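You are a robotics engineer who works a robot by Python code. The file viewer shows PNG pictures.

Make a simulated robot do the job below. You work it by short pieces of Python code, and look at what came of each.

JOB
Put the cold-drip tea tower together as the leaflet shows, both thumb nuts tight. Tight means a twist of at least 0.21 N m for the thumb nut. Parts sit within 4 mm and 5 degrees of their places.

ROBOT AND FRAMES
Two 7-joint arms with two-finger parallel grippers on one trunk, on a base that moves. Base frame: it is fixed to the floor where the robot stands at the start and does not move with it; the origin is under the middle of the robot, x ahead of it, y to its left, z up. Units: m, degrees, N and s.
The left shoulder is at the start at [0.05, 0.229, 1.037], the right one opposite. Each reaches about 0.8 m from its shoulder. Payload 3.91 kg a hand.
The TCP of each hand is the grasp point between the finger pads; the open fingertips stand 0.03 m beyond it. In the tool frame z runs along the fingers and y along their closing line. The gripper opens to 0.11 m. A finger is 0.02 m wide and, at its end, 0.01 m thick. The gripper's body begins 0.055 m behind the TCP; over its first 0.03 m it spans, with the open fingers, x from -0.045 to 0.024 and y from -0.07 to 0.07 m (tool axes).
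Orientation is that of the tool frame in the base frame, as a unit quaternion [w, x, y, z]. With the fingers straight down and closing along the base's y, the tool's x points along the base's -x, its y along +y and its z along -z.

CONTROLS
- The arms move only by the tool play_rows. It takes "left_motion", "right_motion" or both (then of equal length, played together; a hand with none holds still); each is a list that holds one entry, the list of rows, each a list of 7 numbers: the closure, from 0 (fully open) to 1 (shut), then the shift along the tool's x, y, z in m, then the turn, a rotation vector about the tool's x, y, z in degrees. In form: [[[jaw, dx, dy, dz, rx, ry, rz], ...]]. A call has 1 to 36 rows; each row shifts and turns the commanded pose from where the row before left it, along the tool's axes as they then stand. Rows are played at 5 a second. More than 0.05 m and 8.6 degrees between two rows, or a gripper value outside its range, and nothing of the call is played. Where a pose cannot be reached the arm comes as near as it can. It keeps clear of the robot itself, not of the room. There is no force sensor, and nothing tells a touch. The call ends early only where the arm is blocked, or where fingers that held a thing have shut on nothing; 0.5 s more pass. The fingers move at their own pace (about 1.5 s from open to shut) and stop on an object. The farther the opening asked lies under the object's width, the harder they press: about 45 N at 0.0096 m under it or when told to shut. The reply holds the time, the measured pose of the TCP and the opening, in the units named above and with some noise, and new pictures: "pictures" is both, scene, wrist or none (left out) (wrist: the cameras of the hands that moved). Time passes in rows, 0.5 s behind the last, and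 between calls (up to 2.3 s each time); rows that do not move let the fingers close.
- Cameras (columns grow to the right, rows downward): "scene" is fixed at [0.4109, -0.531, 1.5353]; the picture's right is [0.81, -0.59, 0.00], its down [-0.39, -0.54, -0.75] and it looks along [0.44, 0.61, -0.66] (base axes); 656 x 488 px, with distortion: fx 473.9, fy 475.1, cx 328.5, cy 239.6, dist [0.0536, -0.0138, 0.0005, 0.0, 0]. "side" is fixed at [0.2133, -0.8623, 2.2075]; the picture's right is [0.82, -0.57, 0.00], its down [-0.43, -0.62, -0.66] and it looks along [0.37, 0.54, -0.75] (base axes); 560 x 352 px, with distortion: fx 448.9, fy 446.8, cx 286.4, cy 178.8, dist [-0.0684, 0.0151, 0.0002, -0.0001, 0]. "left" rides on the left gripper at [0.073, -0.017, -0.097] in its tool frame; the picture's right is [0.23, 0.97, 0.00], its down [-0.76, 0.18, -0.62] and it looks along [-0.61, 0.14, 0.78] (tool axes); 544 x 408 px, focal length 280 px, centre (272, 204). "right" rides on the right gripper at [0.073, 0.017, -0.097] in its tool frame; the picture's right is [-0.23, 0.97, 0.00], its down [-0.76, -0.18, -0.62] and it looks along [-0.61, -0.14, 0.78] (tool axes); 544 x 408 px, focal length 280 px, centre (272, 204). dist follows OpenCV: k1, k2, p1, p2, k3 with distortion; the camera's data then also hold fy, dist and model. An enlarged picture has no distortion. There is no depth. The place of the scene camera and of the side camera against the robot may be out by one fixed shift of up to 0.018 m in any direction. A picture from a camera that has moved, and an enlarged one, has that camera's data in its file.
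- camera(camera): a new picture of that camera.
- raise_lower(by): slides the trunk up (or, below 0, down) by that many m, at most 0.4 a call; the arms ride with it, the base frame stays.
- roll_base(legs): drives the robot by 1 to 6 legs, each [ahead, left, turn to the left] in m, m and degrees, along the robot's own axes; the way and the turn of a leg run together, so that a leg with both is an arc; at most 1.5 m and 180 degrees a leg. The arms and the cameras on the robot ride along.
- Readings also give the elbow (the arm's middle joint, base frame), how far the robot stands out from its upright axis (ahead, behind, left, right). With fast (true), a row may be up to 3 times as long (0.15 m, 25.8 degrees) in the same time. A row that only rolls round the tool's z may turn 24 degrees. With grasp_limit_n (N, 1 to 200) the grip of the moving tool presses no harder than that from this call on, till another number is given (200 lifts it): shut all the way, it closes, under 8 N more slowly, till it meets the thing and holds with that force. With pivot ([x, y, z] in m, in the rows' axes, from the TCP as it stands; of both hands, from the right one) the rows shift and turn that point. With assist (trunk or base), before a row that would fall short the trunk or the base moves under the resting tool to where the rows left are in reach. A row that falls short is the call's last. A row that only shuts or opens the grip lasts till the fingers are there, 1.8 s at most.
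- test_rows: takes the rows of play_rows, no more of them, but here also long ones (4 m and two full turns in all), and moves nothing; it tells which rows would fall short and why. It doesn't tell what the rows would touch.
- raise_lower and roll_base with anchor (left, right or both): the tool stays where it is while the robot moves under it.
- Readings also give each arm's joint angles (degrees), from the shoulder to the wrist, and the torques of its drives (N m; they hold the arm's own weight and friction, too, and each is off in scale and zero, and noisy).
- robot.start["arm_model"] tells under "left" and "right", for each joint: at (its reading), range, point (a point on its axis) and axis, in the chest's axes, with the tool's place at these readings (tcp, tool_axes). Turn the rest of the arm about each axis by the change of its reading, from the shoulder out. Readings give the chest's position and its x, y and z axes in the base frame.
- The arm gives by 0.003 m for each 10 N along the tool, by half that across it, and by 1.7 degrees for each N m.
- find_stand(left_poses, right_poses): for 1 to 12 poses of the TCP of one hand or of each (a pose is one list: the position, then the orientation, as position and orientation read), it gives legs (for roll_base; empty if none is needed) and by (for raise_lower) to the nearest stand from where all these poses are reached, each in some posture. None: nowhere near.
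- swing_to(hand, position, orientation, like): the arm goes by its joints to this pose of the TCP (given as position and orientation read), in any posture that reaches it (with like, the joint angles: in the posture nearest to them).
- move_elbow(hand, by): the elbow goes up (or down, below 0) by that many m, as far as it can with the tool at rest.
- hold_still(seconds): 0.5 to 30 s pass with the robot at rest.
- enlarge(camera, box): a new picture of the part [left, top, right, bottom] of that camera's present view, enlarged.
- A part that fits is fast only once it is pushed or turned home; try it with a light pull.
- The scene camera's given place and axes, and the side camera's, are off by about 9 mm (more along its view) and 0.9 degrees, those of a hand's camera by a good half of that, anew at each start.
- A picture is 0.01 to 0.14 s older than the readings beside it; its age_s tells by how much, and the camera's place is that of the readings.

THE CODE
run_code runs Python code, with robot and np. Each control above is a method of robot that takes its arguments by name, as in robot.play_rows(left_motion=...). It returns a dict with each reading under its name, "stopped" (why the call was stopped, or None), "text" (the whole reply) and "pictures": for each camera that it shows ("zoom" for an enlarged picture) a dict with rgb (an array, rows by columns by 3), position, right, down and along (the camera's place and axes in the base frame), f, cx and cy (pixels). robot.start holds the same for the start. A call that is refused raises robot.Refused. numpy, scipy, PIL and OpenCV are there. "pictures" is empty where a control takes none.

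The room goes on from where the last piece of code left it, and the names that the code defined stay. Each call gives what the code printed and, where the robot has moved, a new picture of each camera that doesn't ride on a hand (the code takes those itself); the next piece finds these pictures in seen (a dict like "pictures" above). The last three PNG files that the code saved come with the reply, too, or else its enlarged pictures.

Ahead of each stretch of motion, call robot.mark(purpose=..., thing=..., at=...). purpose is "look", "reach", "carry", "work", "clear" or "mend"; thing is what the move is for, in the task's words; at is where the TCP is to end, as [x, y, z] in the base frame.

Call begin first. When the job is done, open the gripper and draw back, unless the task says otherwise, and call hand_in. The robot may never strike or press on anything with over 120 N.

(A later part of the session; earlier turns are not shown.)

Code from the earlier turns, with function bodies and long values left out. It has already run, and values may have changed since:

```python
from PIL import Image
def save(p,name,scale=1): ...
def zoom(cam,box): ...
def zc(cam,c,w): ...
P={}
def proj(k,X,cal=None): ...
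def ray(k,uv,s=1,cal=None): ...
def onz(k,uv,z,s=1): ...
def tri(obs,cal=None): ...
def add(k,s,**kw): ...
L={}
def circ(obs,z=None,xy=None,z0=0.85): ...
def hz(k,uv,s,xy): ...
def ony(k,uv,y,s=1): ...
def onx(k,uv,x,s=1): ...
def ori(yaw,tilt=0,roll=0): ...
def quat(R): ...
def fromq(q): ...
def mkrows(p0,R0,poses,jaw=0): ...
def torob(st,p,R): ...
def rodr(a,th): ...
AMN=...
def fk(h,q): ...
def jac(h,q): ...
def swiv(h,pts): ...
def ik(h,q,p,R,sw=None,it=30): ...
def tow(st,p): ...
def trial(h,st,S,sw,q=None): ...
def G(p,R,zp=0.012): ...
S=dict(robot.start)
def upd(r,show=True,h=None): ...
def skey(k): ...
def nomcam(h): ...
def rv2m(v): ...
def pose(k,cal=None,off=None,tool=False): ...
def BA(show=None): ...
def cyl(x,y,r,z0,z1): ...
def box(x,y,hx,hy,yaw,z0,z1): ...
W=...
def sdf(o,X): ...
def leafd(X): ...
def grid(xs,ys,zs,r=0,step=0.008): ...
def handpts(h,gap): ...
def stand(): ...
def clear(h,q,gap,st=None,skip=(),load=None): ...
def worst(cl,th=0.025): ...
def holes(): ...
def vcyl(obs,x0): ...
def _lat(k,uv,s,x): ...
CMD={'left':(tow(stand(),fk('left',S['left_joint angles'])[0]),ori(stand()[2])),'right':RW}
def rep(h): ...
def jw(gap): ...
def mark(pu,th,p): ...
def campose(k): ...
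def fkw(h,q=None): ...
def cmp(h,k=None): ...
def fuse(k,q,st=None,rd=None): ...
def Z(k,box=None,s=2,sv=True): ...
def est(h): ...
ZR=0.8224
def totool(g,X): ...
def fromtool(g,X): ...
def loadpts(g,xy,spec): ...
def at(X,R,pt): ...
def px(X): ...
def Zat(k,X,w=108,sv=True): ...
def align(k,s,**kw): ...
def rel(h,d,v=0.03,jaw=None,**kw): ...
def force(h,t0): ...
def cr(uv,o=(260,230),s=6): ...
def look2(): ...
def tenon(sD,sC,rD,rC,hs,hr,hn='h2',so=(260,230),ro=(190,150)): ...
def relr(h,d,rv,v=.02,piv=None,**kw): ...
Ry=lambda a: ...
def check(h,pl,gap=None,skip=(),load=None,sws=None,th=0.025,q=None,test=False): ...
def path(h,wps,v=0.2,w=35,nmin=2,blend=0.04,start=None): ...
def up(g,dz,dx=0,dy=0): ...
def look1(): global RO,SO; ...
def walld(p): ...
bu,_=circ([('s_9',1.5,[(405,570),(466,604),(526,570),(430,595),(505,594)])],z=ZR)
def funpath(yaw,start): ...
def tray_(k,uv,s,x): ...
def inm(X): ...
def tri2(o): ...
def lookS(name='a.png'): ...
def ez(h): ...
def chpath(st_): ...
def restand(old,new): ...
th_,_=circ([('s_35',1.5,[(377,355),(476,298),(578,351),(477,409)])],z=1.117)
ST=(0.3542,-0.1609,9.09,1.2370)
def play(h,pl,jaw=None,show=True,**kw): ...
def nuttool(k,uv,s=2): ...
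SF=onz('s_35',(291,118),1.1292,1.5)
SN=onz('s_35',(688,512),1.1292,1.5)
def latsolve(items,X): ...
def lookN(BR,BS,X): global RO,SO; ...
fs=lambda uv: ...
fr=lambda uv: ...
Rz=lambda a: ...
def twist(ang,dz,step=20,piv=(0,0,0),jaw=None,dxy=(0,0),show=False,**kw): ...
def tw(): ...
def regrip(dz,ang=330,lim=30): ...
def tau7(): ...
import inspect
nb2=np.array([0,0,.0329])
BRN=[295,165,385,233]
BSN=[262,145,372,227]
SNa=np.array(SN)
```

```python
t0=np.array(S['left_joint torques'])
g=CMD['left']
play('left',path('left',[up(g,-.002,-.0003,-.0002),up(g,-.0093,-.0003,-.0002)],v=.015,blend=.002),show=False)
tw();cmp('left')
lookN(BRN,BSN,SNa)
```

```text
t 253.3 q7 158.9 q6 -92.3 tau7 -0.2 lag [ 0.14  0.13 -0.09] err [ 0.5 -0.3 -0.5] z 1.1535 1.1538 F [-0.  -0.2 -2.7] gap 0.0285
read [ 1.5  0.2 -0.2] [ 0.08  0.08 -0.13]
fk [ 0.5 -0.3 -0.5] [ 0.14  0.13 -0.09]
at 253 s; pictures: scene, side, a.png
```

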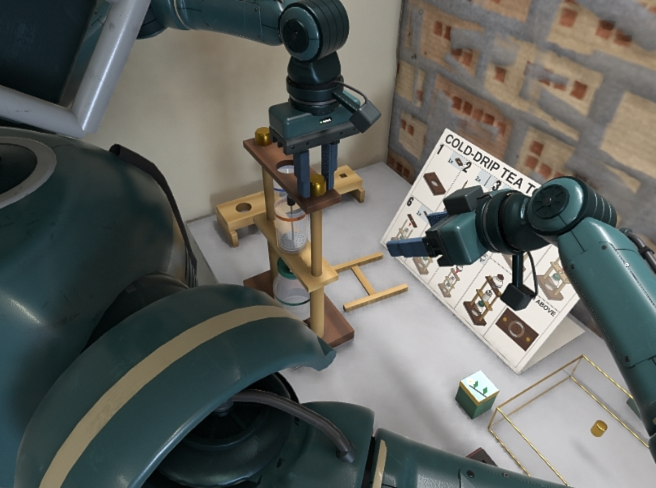

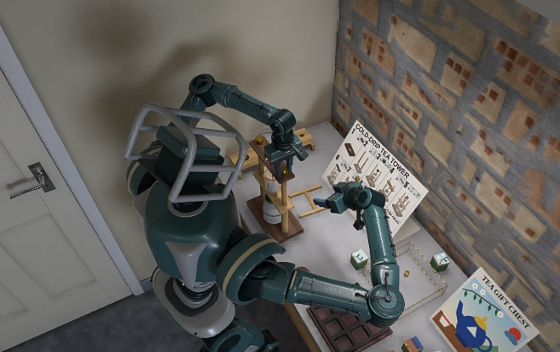

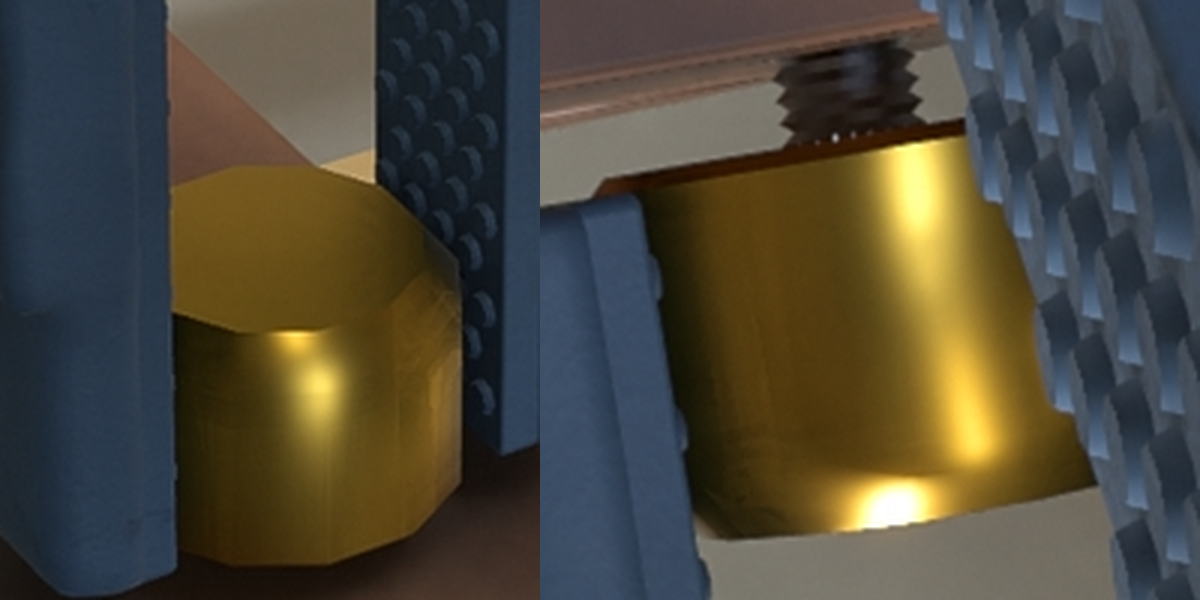

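```python
print(AMN['left']['rng'][6])
mark('work','second thumb nut',CMD['left'][0]-[0,0,.005])
p,R=CMD['left'];A=322
angs=np.r_[8,22,np.linspace(42,312,14),A];dzs=np.interp(angs,[0,30,A],[0,-.0017,-.0028])
pl=[(p+[0,0,z],R*Rz(a)) for a,z in zip(angs,dzs)]
print(robot.test_rows(left_motion=[mkrows(p,R,pl,1.0)])['text'])
check('left',pl,skip=('post1',))
```

```text
[-172.  172.]
every row is in reach
sw 98 n 17 margin (7, 6, 16) err 0.000 [  91.   21.  -72.  106.   96. -108. -160.] {'fing-top': (4, 16)}
at 253 s; pictures: scene, side
```

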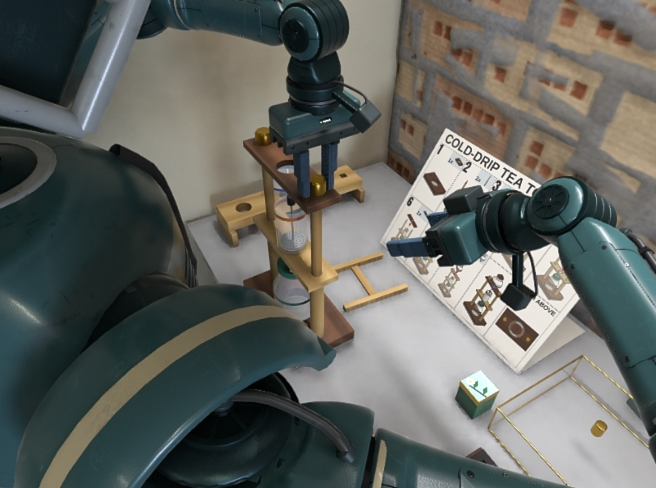

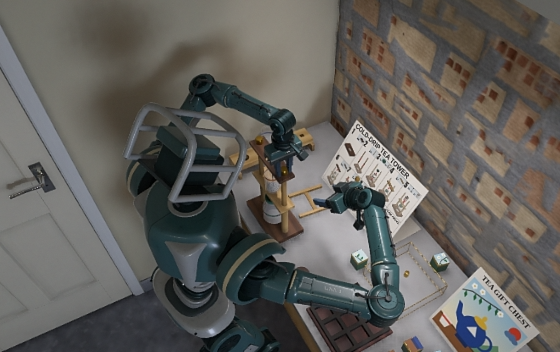

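```python
play('left',pl,show=False);tw()
lookN(BRN,BSN,SNa)
```

```text
t 257.1 q7 -160.6 q6 -103.4 tau7 -0.36 lag [ 0.09  0.07 -0.31] err [ 0.6 -0.3  1.3] z 1.1525 1.1516 F [-0.3 -0.6 -6. ] gap 0.0285
at 257 s; pictures: scene, side, a.png
```

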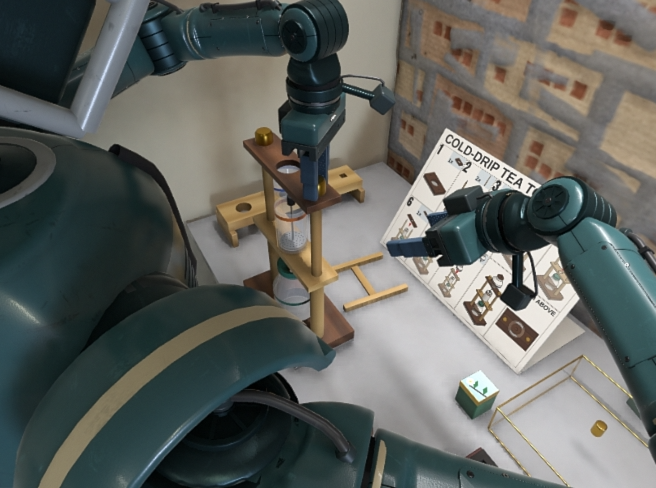

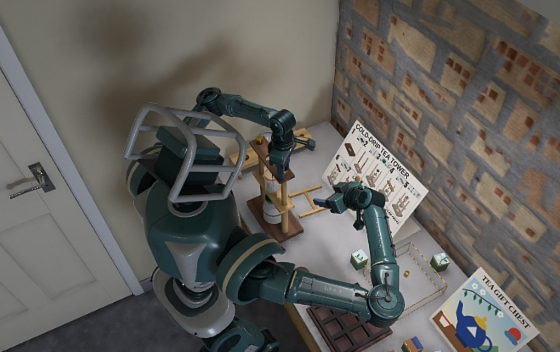

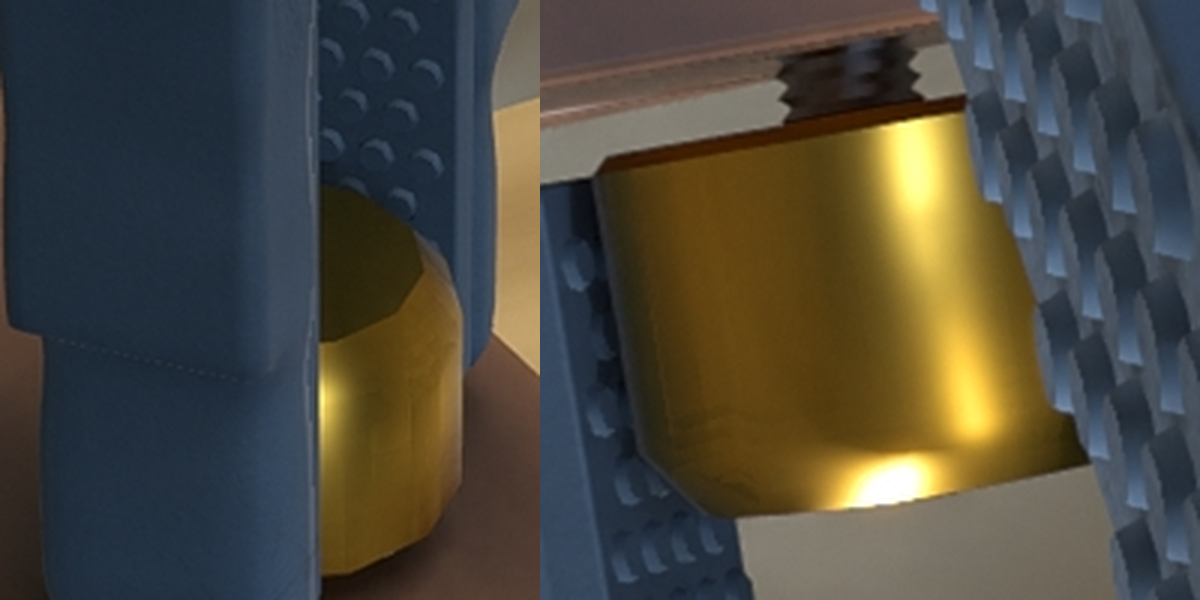

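```python
regrip(.002);tw()
twist(330,-.0014,22);tw()
lookN(BRN,BSN,SNa);Image.open('a.png').save('b.png')
assert tau7()>-.2
regrip(.001);tw()
twist(330,-.0014,22);tw()
lookN(BRN,BSN,SNa)
```

```text
t 262.4 q7 160.0 q6 -76.1 tau7 -0.22 lag [0.08 0.04 0.05] err [ 0.6 -0.5 -1.9] z 1.1513 1.1528 F [ 0.9  0.5 -2. ] gap 0.0286
t 266.8 q7 -160.6 q6 -101.6 tau7 -0.23 lag [ 0.17  0.14 -0.  ] err [ 1.1 -0.9 -1.4] z 1.1504 1.1515 F [-0.2 -1.1  6.2] gap 0.0285
t 272.7 q7 159.8 q6 -75.8 tau7 -0.26 lag [ 0.06 -0.07  0.11] err [ 0.8 -0.9  0.1] z 1.1529 1.1542 F [ 1.1  0.2 -5.7] gap 0.0285
t 276.4 q7 -160.8 q6 -101.3 tau7 -0.34 lag [-0.02 -0.11 -0.13] err [ 1.3 -0.7  0.9] z 1.1523 1.1518 F [-0.2 -0.7 -6. ] gap 0.0285
at 276 s; pictures: scene, side, b.png, a.png
```

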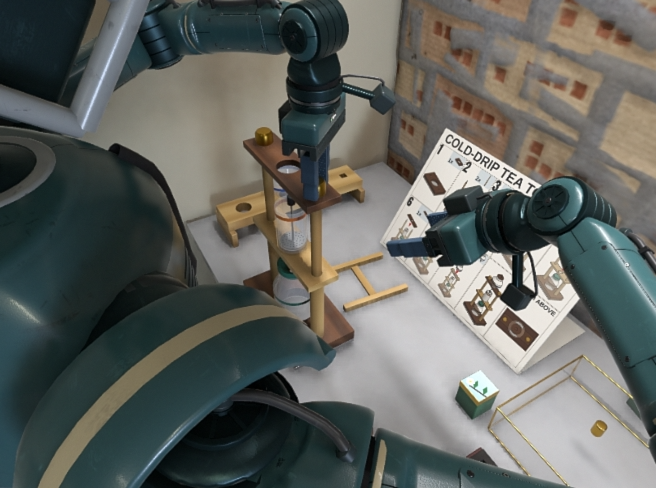

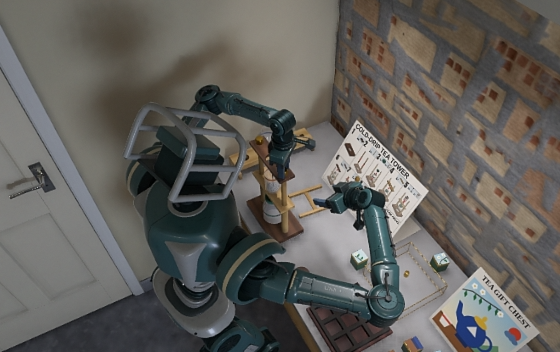

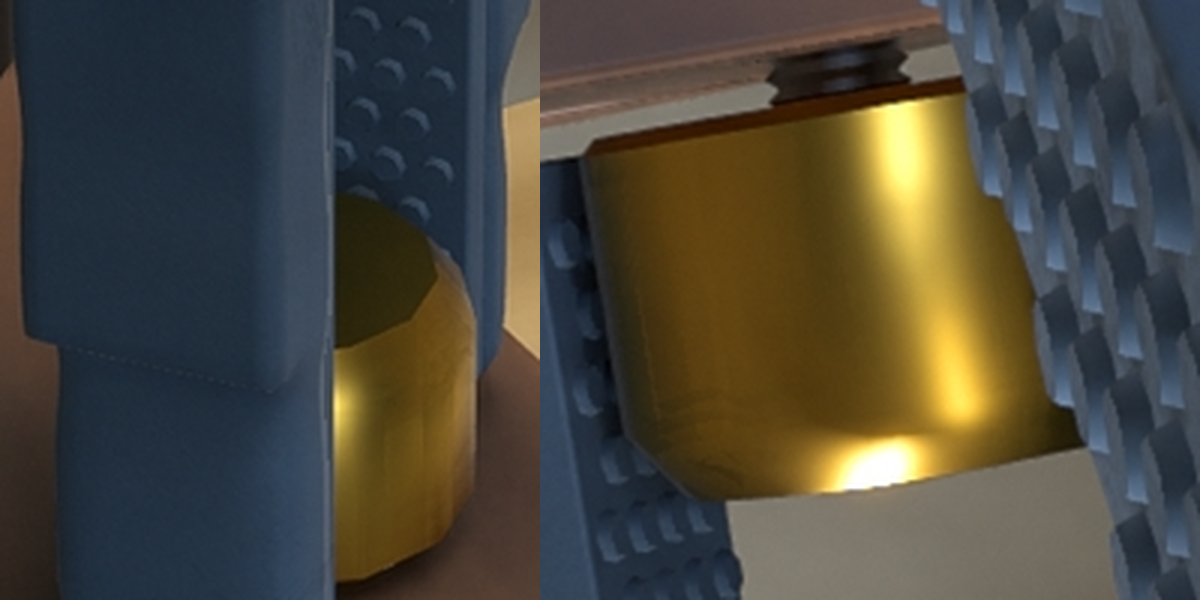

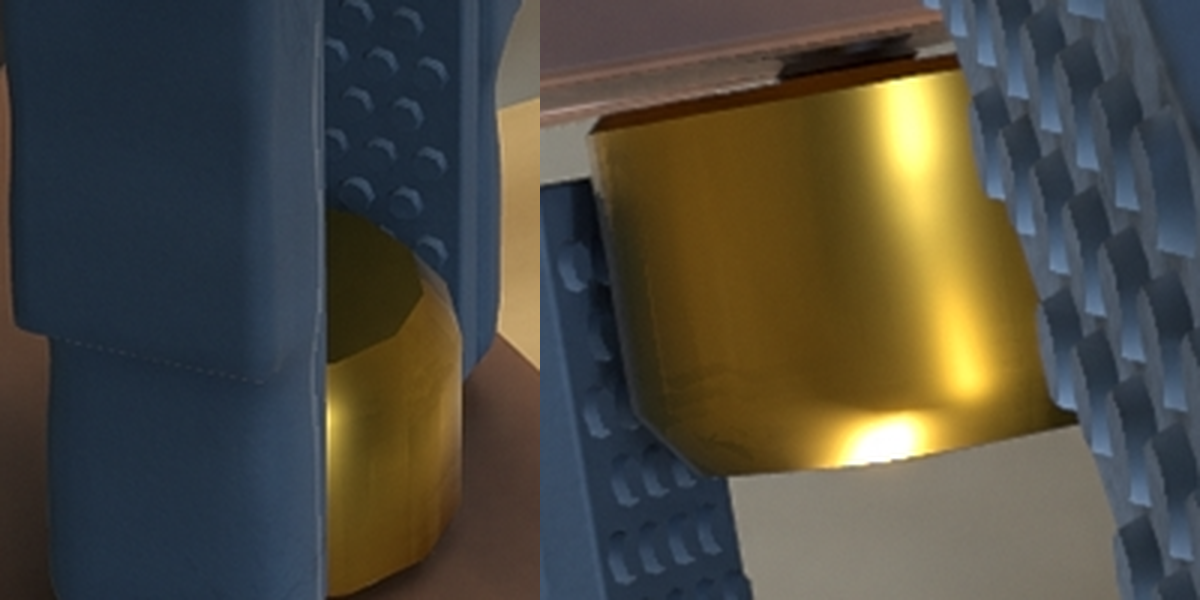

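```python
regrip(.0008,lim=25);tw()
twist(330,-.0014,22,dxy=(-.0003,0));tw()
lookN(BRN,BSN,SNa)
```

```text
t 281.8 q7 159.9 q6 -76.7 tau7 -0.39 lag [ 0.1   0.05 -0.14] err [ 1.4  0.  -0.2] z 1.1520 1.1519 F [ 0.7  0.4 -2.4] gap 0.0286
t 285.4 q7 -160.8 q6 -101.4 tau7 -0.32 lag [-0.21  0.07 -0.  ] err [ 1.9 -0.2 -0.4] z 1.1504 1.1515 F [-0.5 -0.3 -0.1] gap 0.0286
at 285 s; pictures: scene, side, a.png
```

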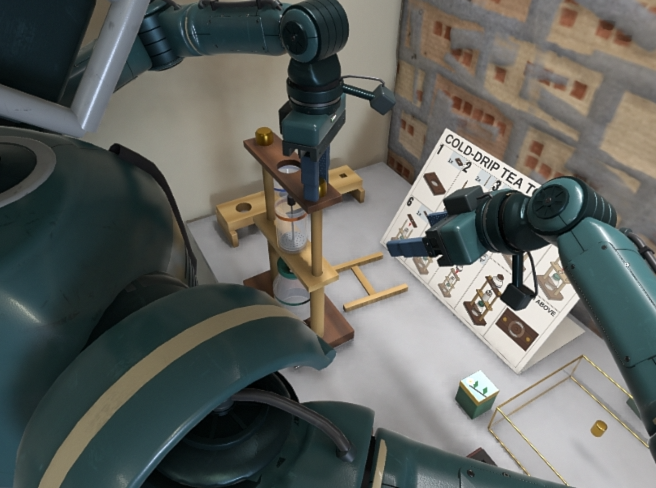

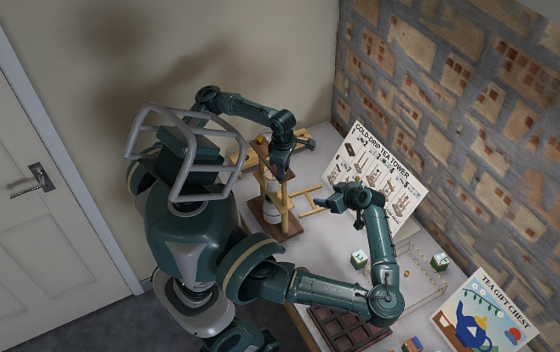

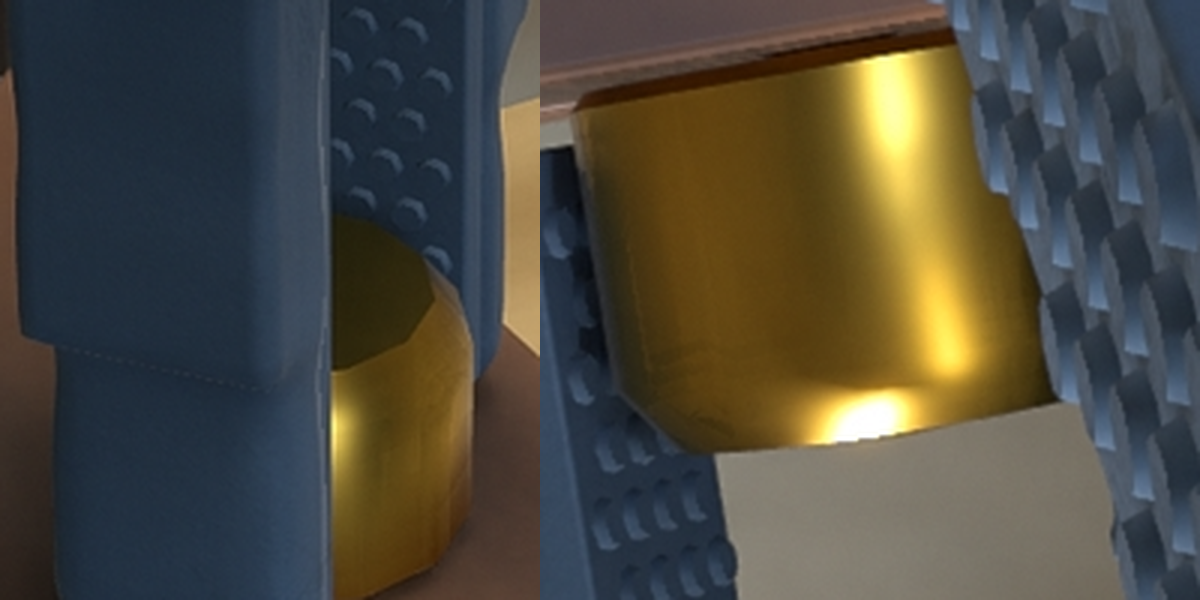

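```python
regrip(.0005,lim=25);tw()
twist(95,-.0005,20,dxy=(-.0005,0));tw()
tot=95
while tau7()>-.16 and tot<300:
    twist(14,-.00005,14);tot+=14;print(tot,end=' ');tw()
lookN(BRN,BSN,SNa)
```

```text
t 290.8 q7 159.8 q6 -76.4 tau7 -0.3 lag [ 0.14  0.32 -0.02] err [ 1.  -0.1 -0.2] z 1.1511 1.1509 F [ 0.9  0.3 -2.5] gap 0.0286
t 292.4 q7 69.6 q6 -86.2 tau7 -0.3 lag [ 0.16  0.03 -0.28] err [ 2.2 -0.5  0.7] z 1.1515 1.1506 F [ 0.1 -0.5 -1.5] gap 0.0286
109 t 293.7 q7 56.6 q6 -87.6 tau7 -0.24 lag [ 0.16 -0.13 -0.05] err [ 1.4 -0.3  0.8] z 1.1515 1.1505 F [-0.3 -1.2  1.3] gap 0.0286
123 t 294.6 q7 43.1 q6 -88.2 tau7 -0.31 lag [ 0.18 -0.15 -0.08] err [ 0.5 -0.6 -0.8] z 1.1499 1.1513 F [-0.7 -1.4  1.7] gap 0.0286
137 t 295.3 q7 29.8 q6 -89.6 tau7 -0.56 lag [ 0.11 -0.16  0.2 ] err [ 0.7 -0.2 -0.7] z 1.1500 1.1512 F [-0.3  0.1  3. ] gap 0.0286
at 295 s; pictures: scene, side, a.png
```

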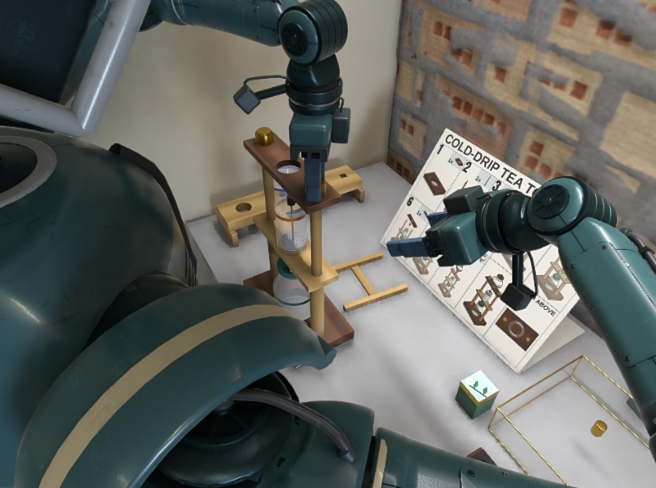

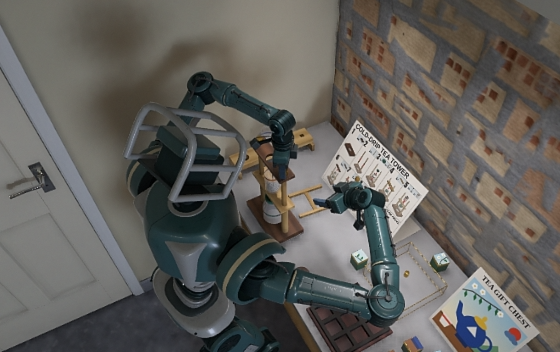

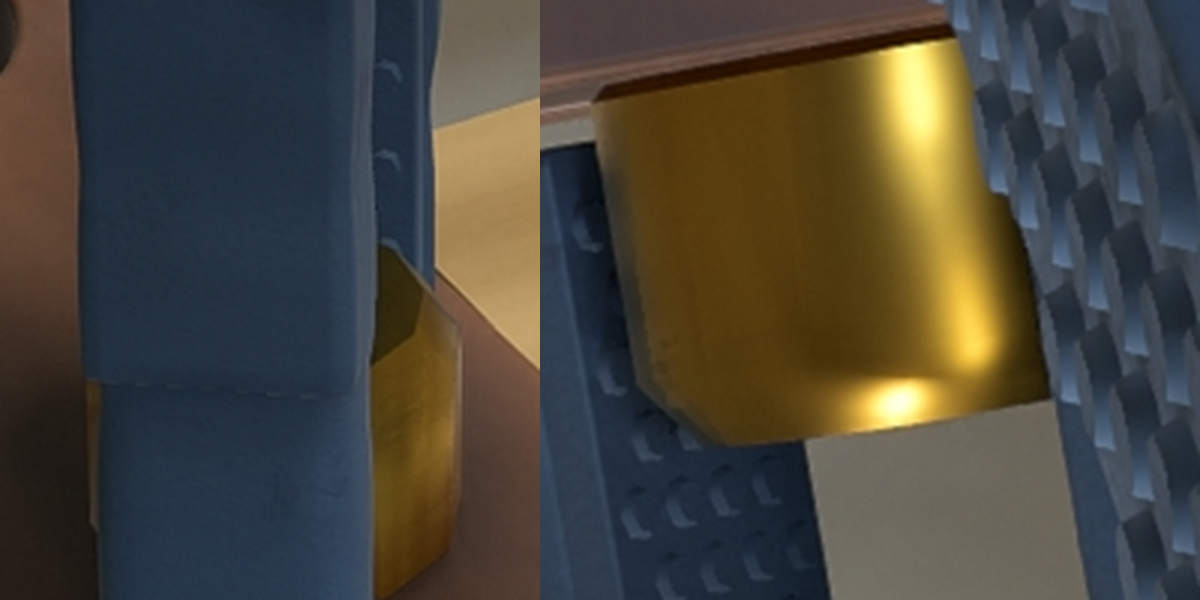

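```python
twist(4,0,4);tw()
vals=[]
for i in range(8):
    r=robot.camera(camera='left'); vals.append(r.get('left_joint torques',[None]*7)[6])
print(vals)
```

```text
t 295.9 q7 26.3 q6 -89.9 tau7 -0.58 lag [-0.   -0.13  0.55] err [ 0.5 -0.8 -0.4] z 1.1502 1.1513 F [-0.2 -0.2  0.5] gap 0.0286
[None, None, None, None, None, None, None, None]
at 296 s; pictures: scene, side
```

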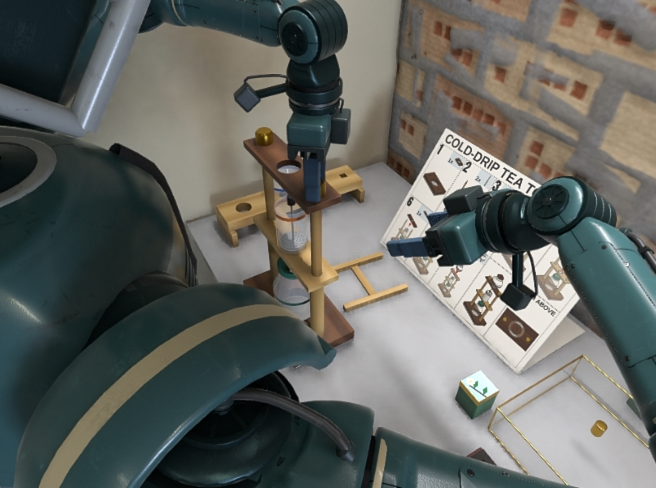

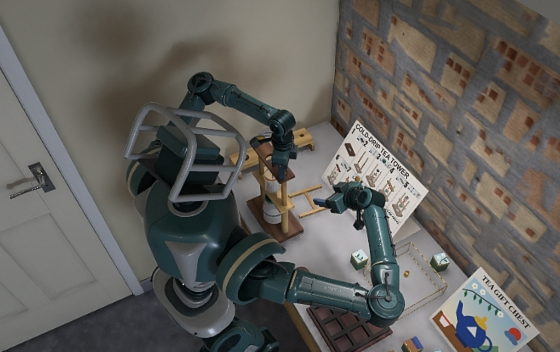

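```python
twist(3,0,3);tw()
lookN(BRN,BSN,SNa)
```

```text
t 296.5 q7 23.1 q6 -89.6 tau7 -0.65 lag [ 0.11 -0.16  0.5 ] err [ 0.7 -0.2 -0.7] z 1.1500 1.1513 F [-0.9 -2.2  2.1] gap 0.0286
at 296 s; pictures: scene, side, a.png
```

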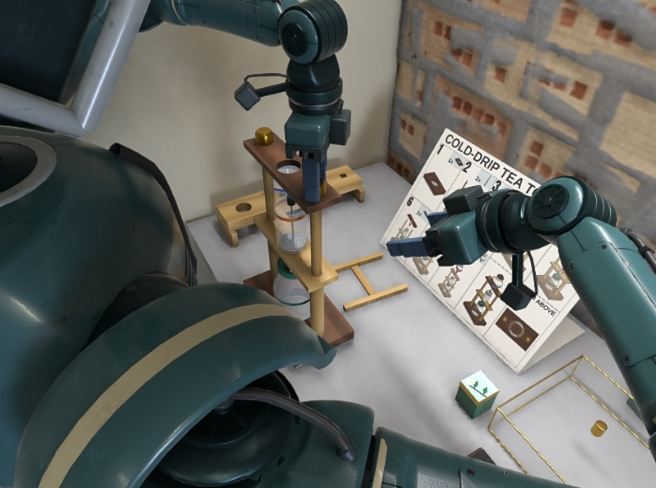

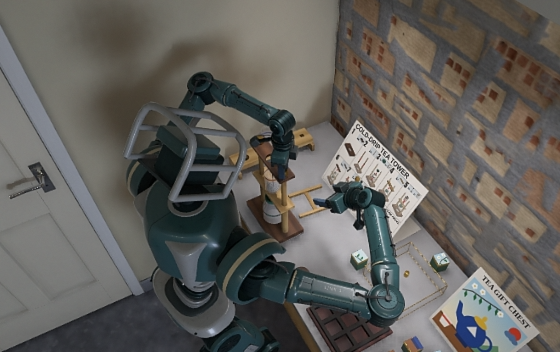

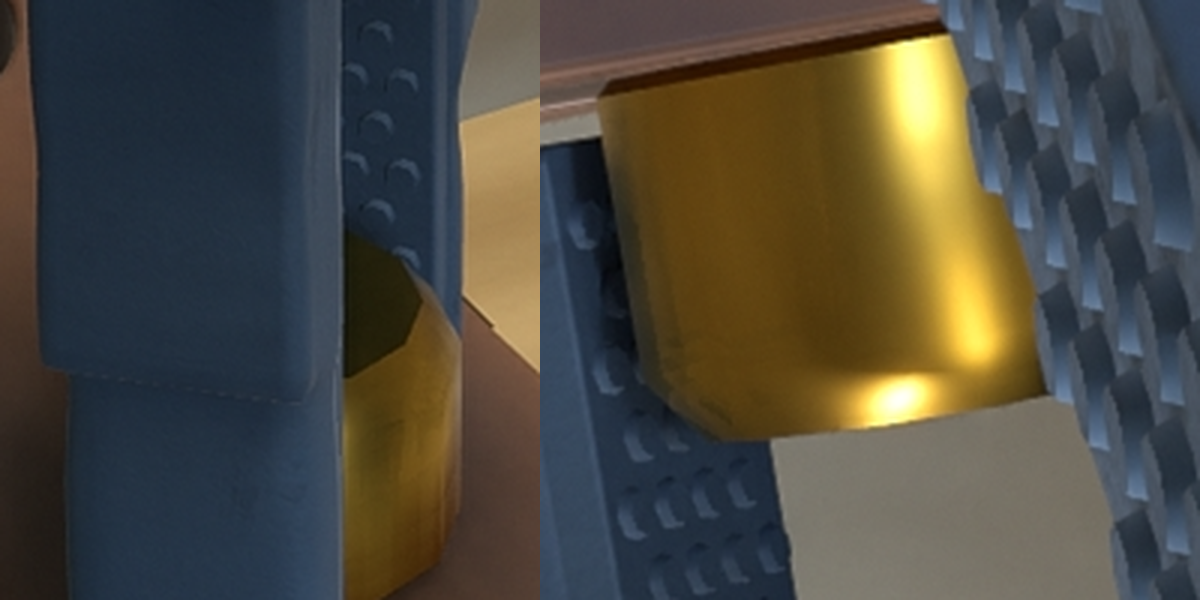

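```python
from PIL import ImageDraw
def marks(k,pts,name,s=1.5):
    im=Image.fromarray(P[k]['rgb']);im=im.resize((int(im.width*s),int(im.height*s)),Image.LANCZOS);dr=ImageDraw.Draw(im)
    for X in pts:
        u,v=np.array(proj(k,np.array(X,float)))*s;dr.line([u-5,v,u+5,v],fill='red');dr.line([u,v-5,u,v+5],fill='red')
    im.save(name)
Z('s_44',[230,260,370,364],sv=False);marks('s_44',[L[n] for n in ['bA','bB','bC','bD']],'a.png')
Z('s_45',[235,120,345,215],sv=False);marks('s_45',[[SF[0],SF[1],1.139],[th_[0],th_[1],1.117]],'b.png')
marks('s_42',[[SF[0],SF[1],1.139],[th_[0],th_[1],1.117]],'c.png')
```

```text
at 296 s; pictures: a.png, b.png, c.png
```

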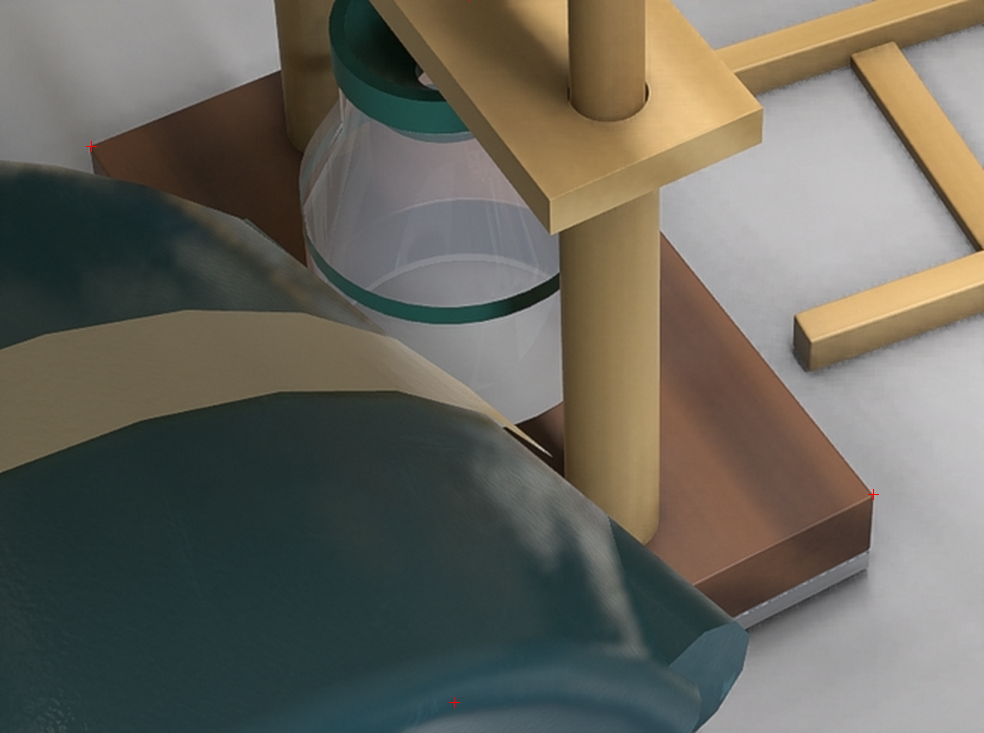

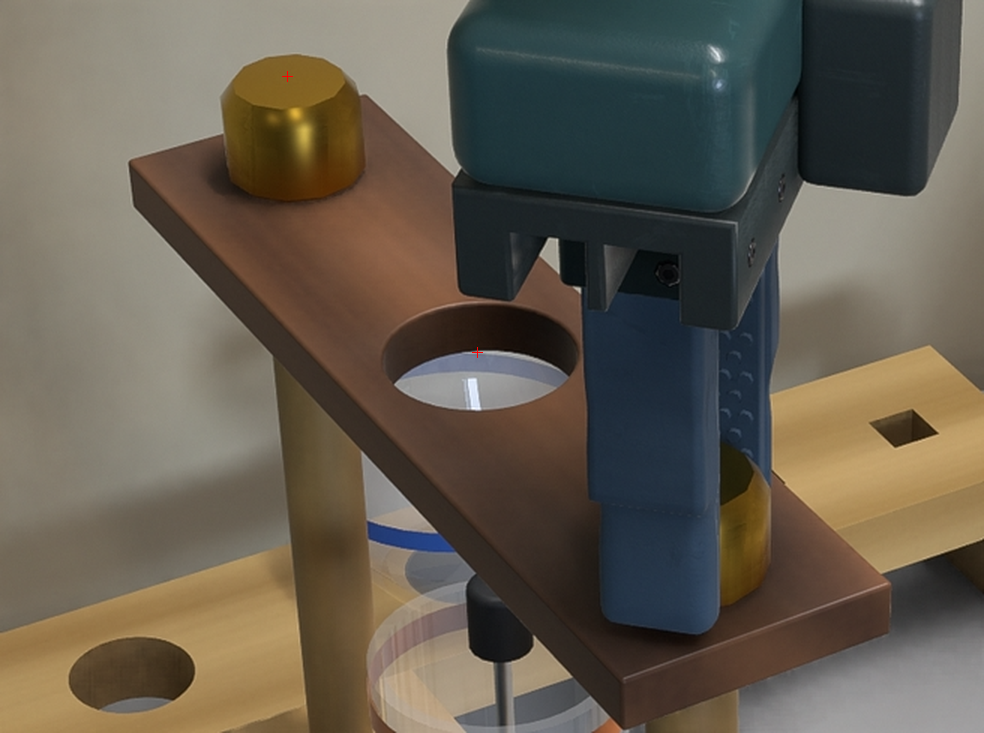

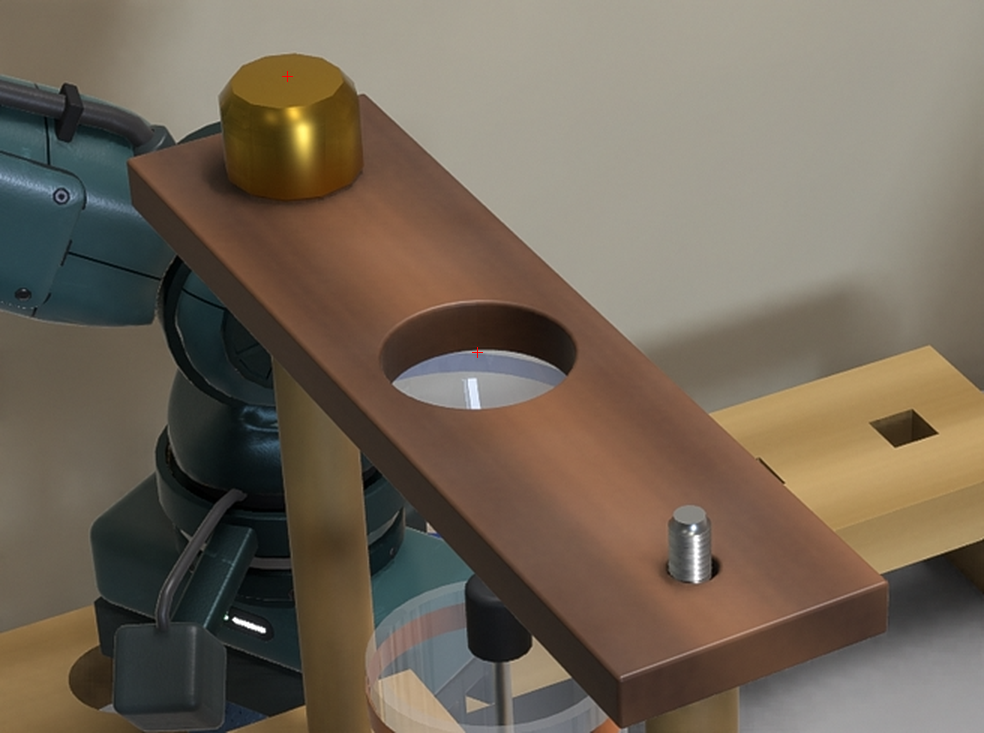

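```python
W['n2']=[('c',SN[0],SN[1],.015,1.117,1.139)]
print(AMN['left']['rng'], np.degrees(np.arctan2(*(-CMD['left'][1].as_matrix()[[1,0],0]))), S['left_joint angles'],swiv('left',fk('left',np.array(S['left_joint angles']))[2]))
for tilt in (30,40,50):
  for yp,yq in ((10,-45),(25,-30)):
    gb=G([bu[0],bu[1],.924],ori(yp,tilt),.02);gt=G([th_[0],th_[1],.924+1.117-ZR],ori(yq,tilt),.02)
    for sw in (70,90):
        print('tilt',tilt,yp,yq,'sw',sw);trial('left',ST,[gb,up(gb,.1),up(gt,.06),gt],sw,q=S['left_joint angles'])
```

```text
[[ -66.  170.]
 [ -23.  147.]
 [-147.  147.]
 [   2.  144.]
 [-164.  164.]
 [-115.  115.]
 [-172.  172.]] -50.00000000000009 [110.0, 23.5, -93.4, 105.8, 108.7, -89.6, 23.1] 120.27510805965076
tilt 30 10 -45 sw 70
[0.9  0.32 0.94] [ 59  53 -65  75  61 -57  24] e0.000 m 58 [0.5  0.33 1.14] w0.13
[0.9  0.32 1.04] [ 73  57 -70  81  68 -66  25] e0.000 m 48 [0.51 0.35 1.19] w0.12
[0.73 0.03 1.3 ] [ 95  44 -50 112 102 -99  19] e0.000 m 15 [0.56 0.31 1.27] w0.15
[0.73 0.03 1.24] [ 86  47 -50 120  96 -95  19] e0.000 m 20 [0.55 0.32 1.23] w0.14
tilt 30 10 -45 sw 90
[0.9  0.32 0.94] [ 79  55 -97  75  72 -45  30] e0.000 m 49 [0.52 0.34 1.2 ] w0.12
[0.9  0.32 1.04] [  97   57 -106   81   81  -54   29] e0.000 m 41 [0.51 0.35 1.25] w0.12
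[0.73 0.03 1.3 ] [117  51 -78 112 113 -83  14] e0.000 m 31 [0.51 0.33 1.34] w0.14
[0.73 0.03 1.24] [110  54 -80 120 106 -77  16] e0.000 m 24 [0.51 0.34 1.31] w0.13
tilt 30 25 -30 sw 70
[0.9  0.31 0.94] [ 59  50 -65  77  51 -63  44] e0.000 m 52 [0.52 0.33 1.13] w0.14
[0.9  0.31 1.04] [ 72  54 -69  82  59 -73  44] e0.000 m 42 [0.52 0.34 1.18] w0.12
[0.73 0.03 1.3 ] [  91   38  -43  116   92 -109   37] e0.000 m 5 [0.59 0.29 1.26] w0.17
[0.73 0.03 1.24] [  82   42  -45  123   87 -103   37] e0.000 m 11 [0.57 0.3  1.22] w0.15
tilt 30 25 -30 sw 90
[0.9  0.31 0.94] [ 78  52 -96  77  62 -53  53] e0.000 m 51 [0.53 0.34 1.19] w0.13
[0.9  0.31 1.04] [  94   55 -102   82   71  -61   50] e0.000 m 44 [0.52 0.34 1.25] w0.12
[0.73 0.03 1.3 ] [109  47 -66 116 102 -92  35] e0.000 m 22 [0.54 0.32 1.32] w0.14
[0.73 0.03 1.24] [104  51 -71 123  96 -86  36] e0.000 m 20 [0.53 0.33 1.29] w0.13
tilt 40 10 -45 sw 70
[0.89 0.32 0.94] [ 51  56 -61  82  51 -47  31] e0.000 m 61 [0.48 0.34 1.13] w0.13
[0.89 0.32 1.04] [ 66  61 -66  89  59 -57  31] e0.000 m 55 [0.48 0.36 1.18] w0.11
[0.73 0.03 1.29] [ 98  54 -57 119 104 -83  17] e0.000 m 25 [0.52 0.34 1.28] w0.12
[0.73 0.03 1.23] [ 86  56 -54 126  96 -79  17] e0.000 m 18 [0.51 0.35 1.24] w0.12
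tilt 40 10 -45 sw 90
[0.89 0.32 0.94] [ 75  59 -96  82  57 -36  43] e0.000 m 50 [0.5  0.35 1.19] w0.11
[0.89 0.32 1.04] [  95   62 -107   89   68  -44   39] e0.000 m 40 [0.49 0.36 1.25] w0.11
[0.73 0.03 1.29] [128  58 -92 119 115 -67  11] e0.000 m 25 [0.47 0.35 1.35] w0.12
[0.73 0.03 1.23] [119  62 -92 126 106 -62  13] e0.000 m 18 [0.47 0.36 1.32] w0.11
tilt 40 25 -30 sw 70
[0.89 0.31 0.94] [ 52  53 -62  84  38 -57  53] e0.000 m 58 [0.49 0.33 1.12] w0.13
[0.89 0.31 1.04] [ 66  57 -65  90  47 -66  51] e0.000 m 48 [0.5  0.35 1.17] w0.12
[0.73 0.03 1.29] [ 91  46 -45 123  91 -96  37] e0.000 m 19 [0.56 0.32 1.25] w0.14
[0.73 0.03 1.23] [ 81  50 -46 130  84 -91  37] e0.000 m 13 [0.54 0.33 1.22] w0.13
tilt 40 25 -30 sw 90
[0.89 0.31 0.94] [ 74  56 -95  84  44 -48  66] e0.000 m 52 [0.51 0.34 1.18] w0.12
[0.89 0.31 1.04] [  92   59 -102   90   56  -55   61] e0.000 m 44 [0.5  0.35 1.24] w0.11
[0.73 0.03 1.29] [114  55 -74 123 100 -78  35] e0.000 m 21 [0.5  0.34 1.32] w0.13
[0.73 0.03 1.23] [107  59 -77 130  92 -72  38] e0.000 m 13 [0.49 0.35 1.29] w0.12
tilt 50 10 -45 sw 70
[0.89 0.32 0.94] [ 43  58 -57  86  37 -37  41] e0.000 m 57 [0.46 0.34 1.12] w0.13
[0.89 0.32 1.04] [ 57  64 -61  94  48 -47  39] e0.000 m 49 [0.45 0.36 1.16] w0.11
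[0.73 0.04 1.29] [102  63 -65 124 104 -67  15] e0.000 m 19 [0.48 0.36 1.28] w0.11
[0.73 0.04 1.23] [ 84  65 -57 131  95 -64  15] e0.000 m 13 [0.47 0.37 1.23] w0.10
tilt 50 10 -45 sw 90
[0.89 0.32 0.94] [ 69  61 -94  86  34 -29  62] e0.000 m 52 [0.48 0.36 1.18] w0.11
[0.89 0.32 1.04] [  91   66 -106   94   50  -36   54] e0.000 m 40 [0.47 0.37 1.24] w0.10
[0.73 0.04 1.29] [ 141   64 -110  124  117  -50    7] e0.000 m 19 [0.43 0.36 1.35] w0.12
[0.73 0.04 1.23] [ 129   67 -107  131  105  -46   11] e0.000 m 13 [0.43 0.37 1.32] w0.11
tilt 50 25 -30 sw 70
[0.89 0.31 0.94] [ 45  54 -59  88  22 -51  63] e0.000 m 55 [0.47 0.33 1.11] w0.14
[0.89 0.31 1.04] [ 58  59 -61  96  34 -61  59] e0.000 m 47 [0.48 0.35 1.15] w0.12
[0.73 0.03 1.29] [ 91  55 -49 130  88 -82  38] e0.000 m 13 [0.52 0.35 1.25] w0.12
[0.73 0.03 1.23] [ 78  58 -47 137  78 -78  38] e0.000 m 7 [0.5  0.35 1.21] w0.11
tilt 50 25 -30 sw 90
[0.89 0.31 0.94] [ 69  57 -93  88  25 -46  80] e0.000 m 54 [0.5  0.35 1.17] w0.12
[0.89 0.31 1.04] [  87   62 -101   96   39  -52   73] e0.000 m 46 [0.49 0.36 1.23] w0.11
[0.73 0.03 1.29] [123  62 -86 130  96 -63  37] e0.000 m 13 [0.46 0.36 1.33] w0.11
[0.73 0.03 1.23] [113  65 -86 137  84 -59  41] e0.000 m 7 [0.46 0.36 1.3 ] w0.11
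at 296 s; pictures: none, as the robot has not moved
```

```python
gb=G([bu[0],bu[1],.9245],ori(15,35),.021)
g0=CMD['left']
pre=(gb[0]+[0,0,.025]-gb[1].apply([0,0,.015]),gb[1])
wps=[up(g0,.04),(np.array([.80,.03,1.20]),ori(-30,12)),(np.array([.875,.20,1.17]),ori(-5,25)),(np.array([.885,.305,1.05]),ori(12,34)),pre]
pl=path('left',wps,v=[.1,.2,.22,.2,.12],w=35,blend=.03)
check('left',pl,gap=.082,test=True,th=.04);check('left',pl,gap=.082,sws=[70,90,110],th=.04)
```

```text
sw 93 n 20 margin (22, 6, 2) err 0.000 [  88.   59. -106.   86.   64.  -45.   47.] {'fing-top': (7, 0), 'fing-bulb': (20, 19), 'fing-n2': (24, 0), 'fing-post1': (30, 0)}
every row is in reach
sw 70 n 20 margin (-18, 6, 2) err 0.000 [ 59.  57. -63.  85.  54. -59.  36.] {'fing-top': (7, 0), 'fore-top': (14, 1), 'fing-bulb': (20, 19), 'fore-n1': (23, 2), 'fing-n2': (24, 1), 'fing-post1': (30, 0), 'fore-post2': (32, 2)}
sw 90 n 20 margin (-2, 6, 2) err 0.000 [  84.   59. -100.   86.   63.  -47.   45.] {'fing-top': (7, 0), 'fing-bulb': (20, 19), 'fing-n2': (24, 1), 'fing-post1': (30, 0)}
sw 110 n 20 margin (8, 3, 14) err 0.000 [ 105.   53. -133.   86.   71.  -34.   54.] {'fing-top': (7, 0), 'fing-bulb': (20, 19), 'fing-n2': (24, 1), 'fing-post1': (30, 0)}
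at 296 s; pictures: scene, side
```

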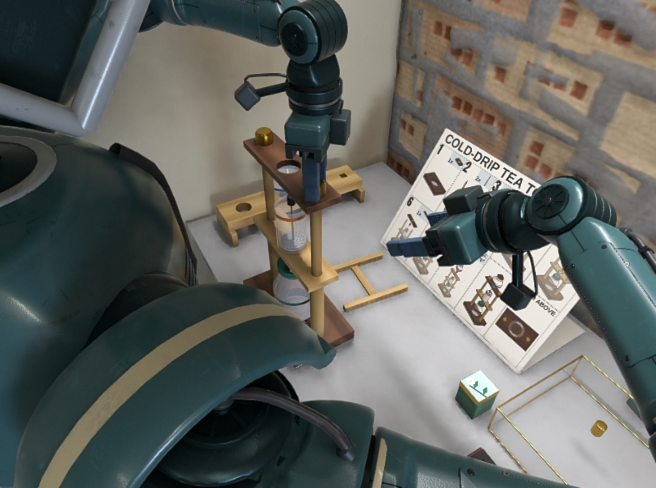

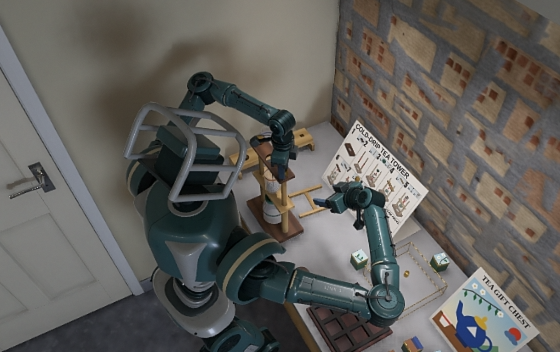

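```python
check('left',pl,gap=.082,sws=[None,80,100],th=.07)
```

```text
sw 93 n 20 margin (22, 6, 2) err 0.000 [  88.   59. -106.   86.   64.  -45.   47.] {'fing-top': (7, 0), 'fing-bulb': (20, 19), 'fing-n2': (24, 0), 'fing-post1': (30, 0), 'fore-wall': (45, 15), 'fing-wall': (53, 19), 'body-wall': (63, 19)}
sw 80 n 20 margin (-10, 6, 2) err 0.000 [ 71.  59. -81.  86.  58. -53.  41.] {'fing-top': (7, 0), 'fing-bulb': (20, 19), 'fing-n2': (24, 1), 'fing-post1': (30, 0), 'fore-top': (43, 0), 'fore-wall': (45, 15), 'fore-n1': (47, 0), 'fing-wall': (53, 19), 'fore-post2': (58, 0), 'body-wall': (63, 19)}
sw 100 n 20 margin (6, 6, 2) err 0.000 [  96.   57. -118.   86.   67.  -41.   50.] {'fing-top': (7, 0), 'fing-bulb': (20, 19), 'fing-n2': (24, 1), 'fing-post1': (30, 0), 'fore-wall': (50, 17), 'fing-wall': (53, 19), 'body-wall': (63, 19)}
at 296 s; pictures: none, as the robot has not moved
```

```python
twist(2,0,2);tw()
assert tau7()<-.28
mark('clear','second thumb nut',CMD['left'][0]+[0,0,.04])
p,R=CMD['left'];R=R*Rz(-.8)
play('left',[(p,R)]*2,[1.0,jw(.045)],show=False)
g0=CMD['left'];wps[0]=up(g0,.04)
pl=path('left',wps,v=[.1,.2,.22,.2,.12],w=35,blend=.03)
mark('reach','bulb (blue band)',gb[0])
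play('left',pl,jw(.082));cmp('left')
Z('l_46');Z('s_46',[235,120,345,215]);Z('r_46',[265,160,385,250])
```

```text
t 297.2 q7 21.0 q6 -89.8 tau7 -0.71 lag [ 0.08 -0.13  0.53] err [ 1.8 -0.5 -0.4] z 1.1502 1.1508 F [ 0.5 -0.4  0.5] gap 0.0286
left t 302.8 pos [0.8863 0.3137 0.9786] err mm [ 1.1  0.1 -0.4] deg [ 0.16  0.31 -0.36] gap 0.0815 
  q [87.6, 58.5, -105.5, 84.9, 64.6, -45.0, 46.0] sw 93 tau [11.64, -0.23, 6.81, 0.93, -0.6, 0.53, -0.22] elbow [0.5019, 0.352, 1.2285] chest z 1.2389
read [ 1.1  0.1 -0.4] [ 0.16  0.31 -0.36]
fk [ 1.5  0.2 -1.3] [ 0.17  0.24 -0.28]
at 303 s; pictures: scene, side, l_46.png, s_46.png, r_46.png
```

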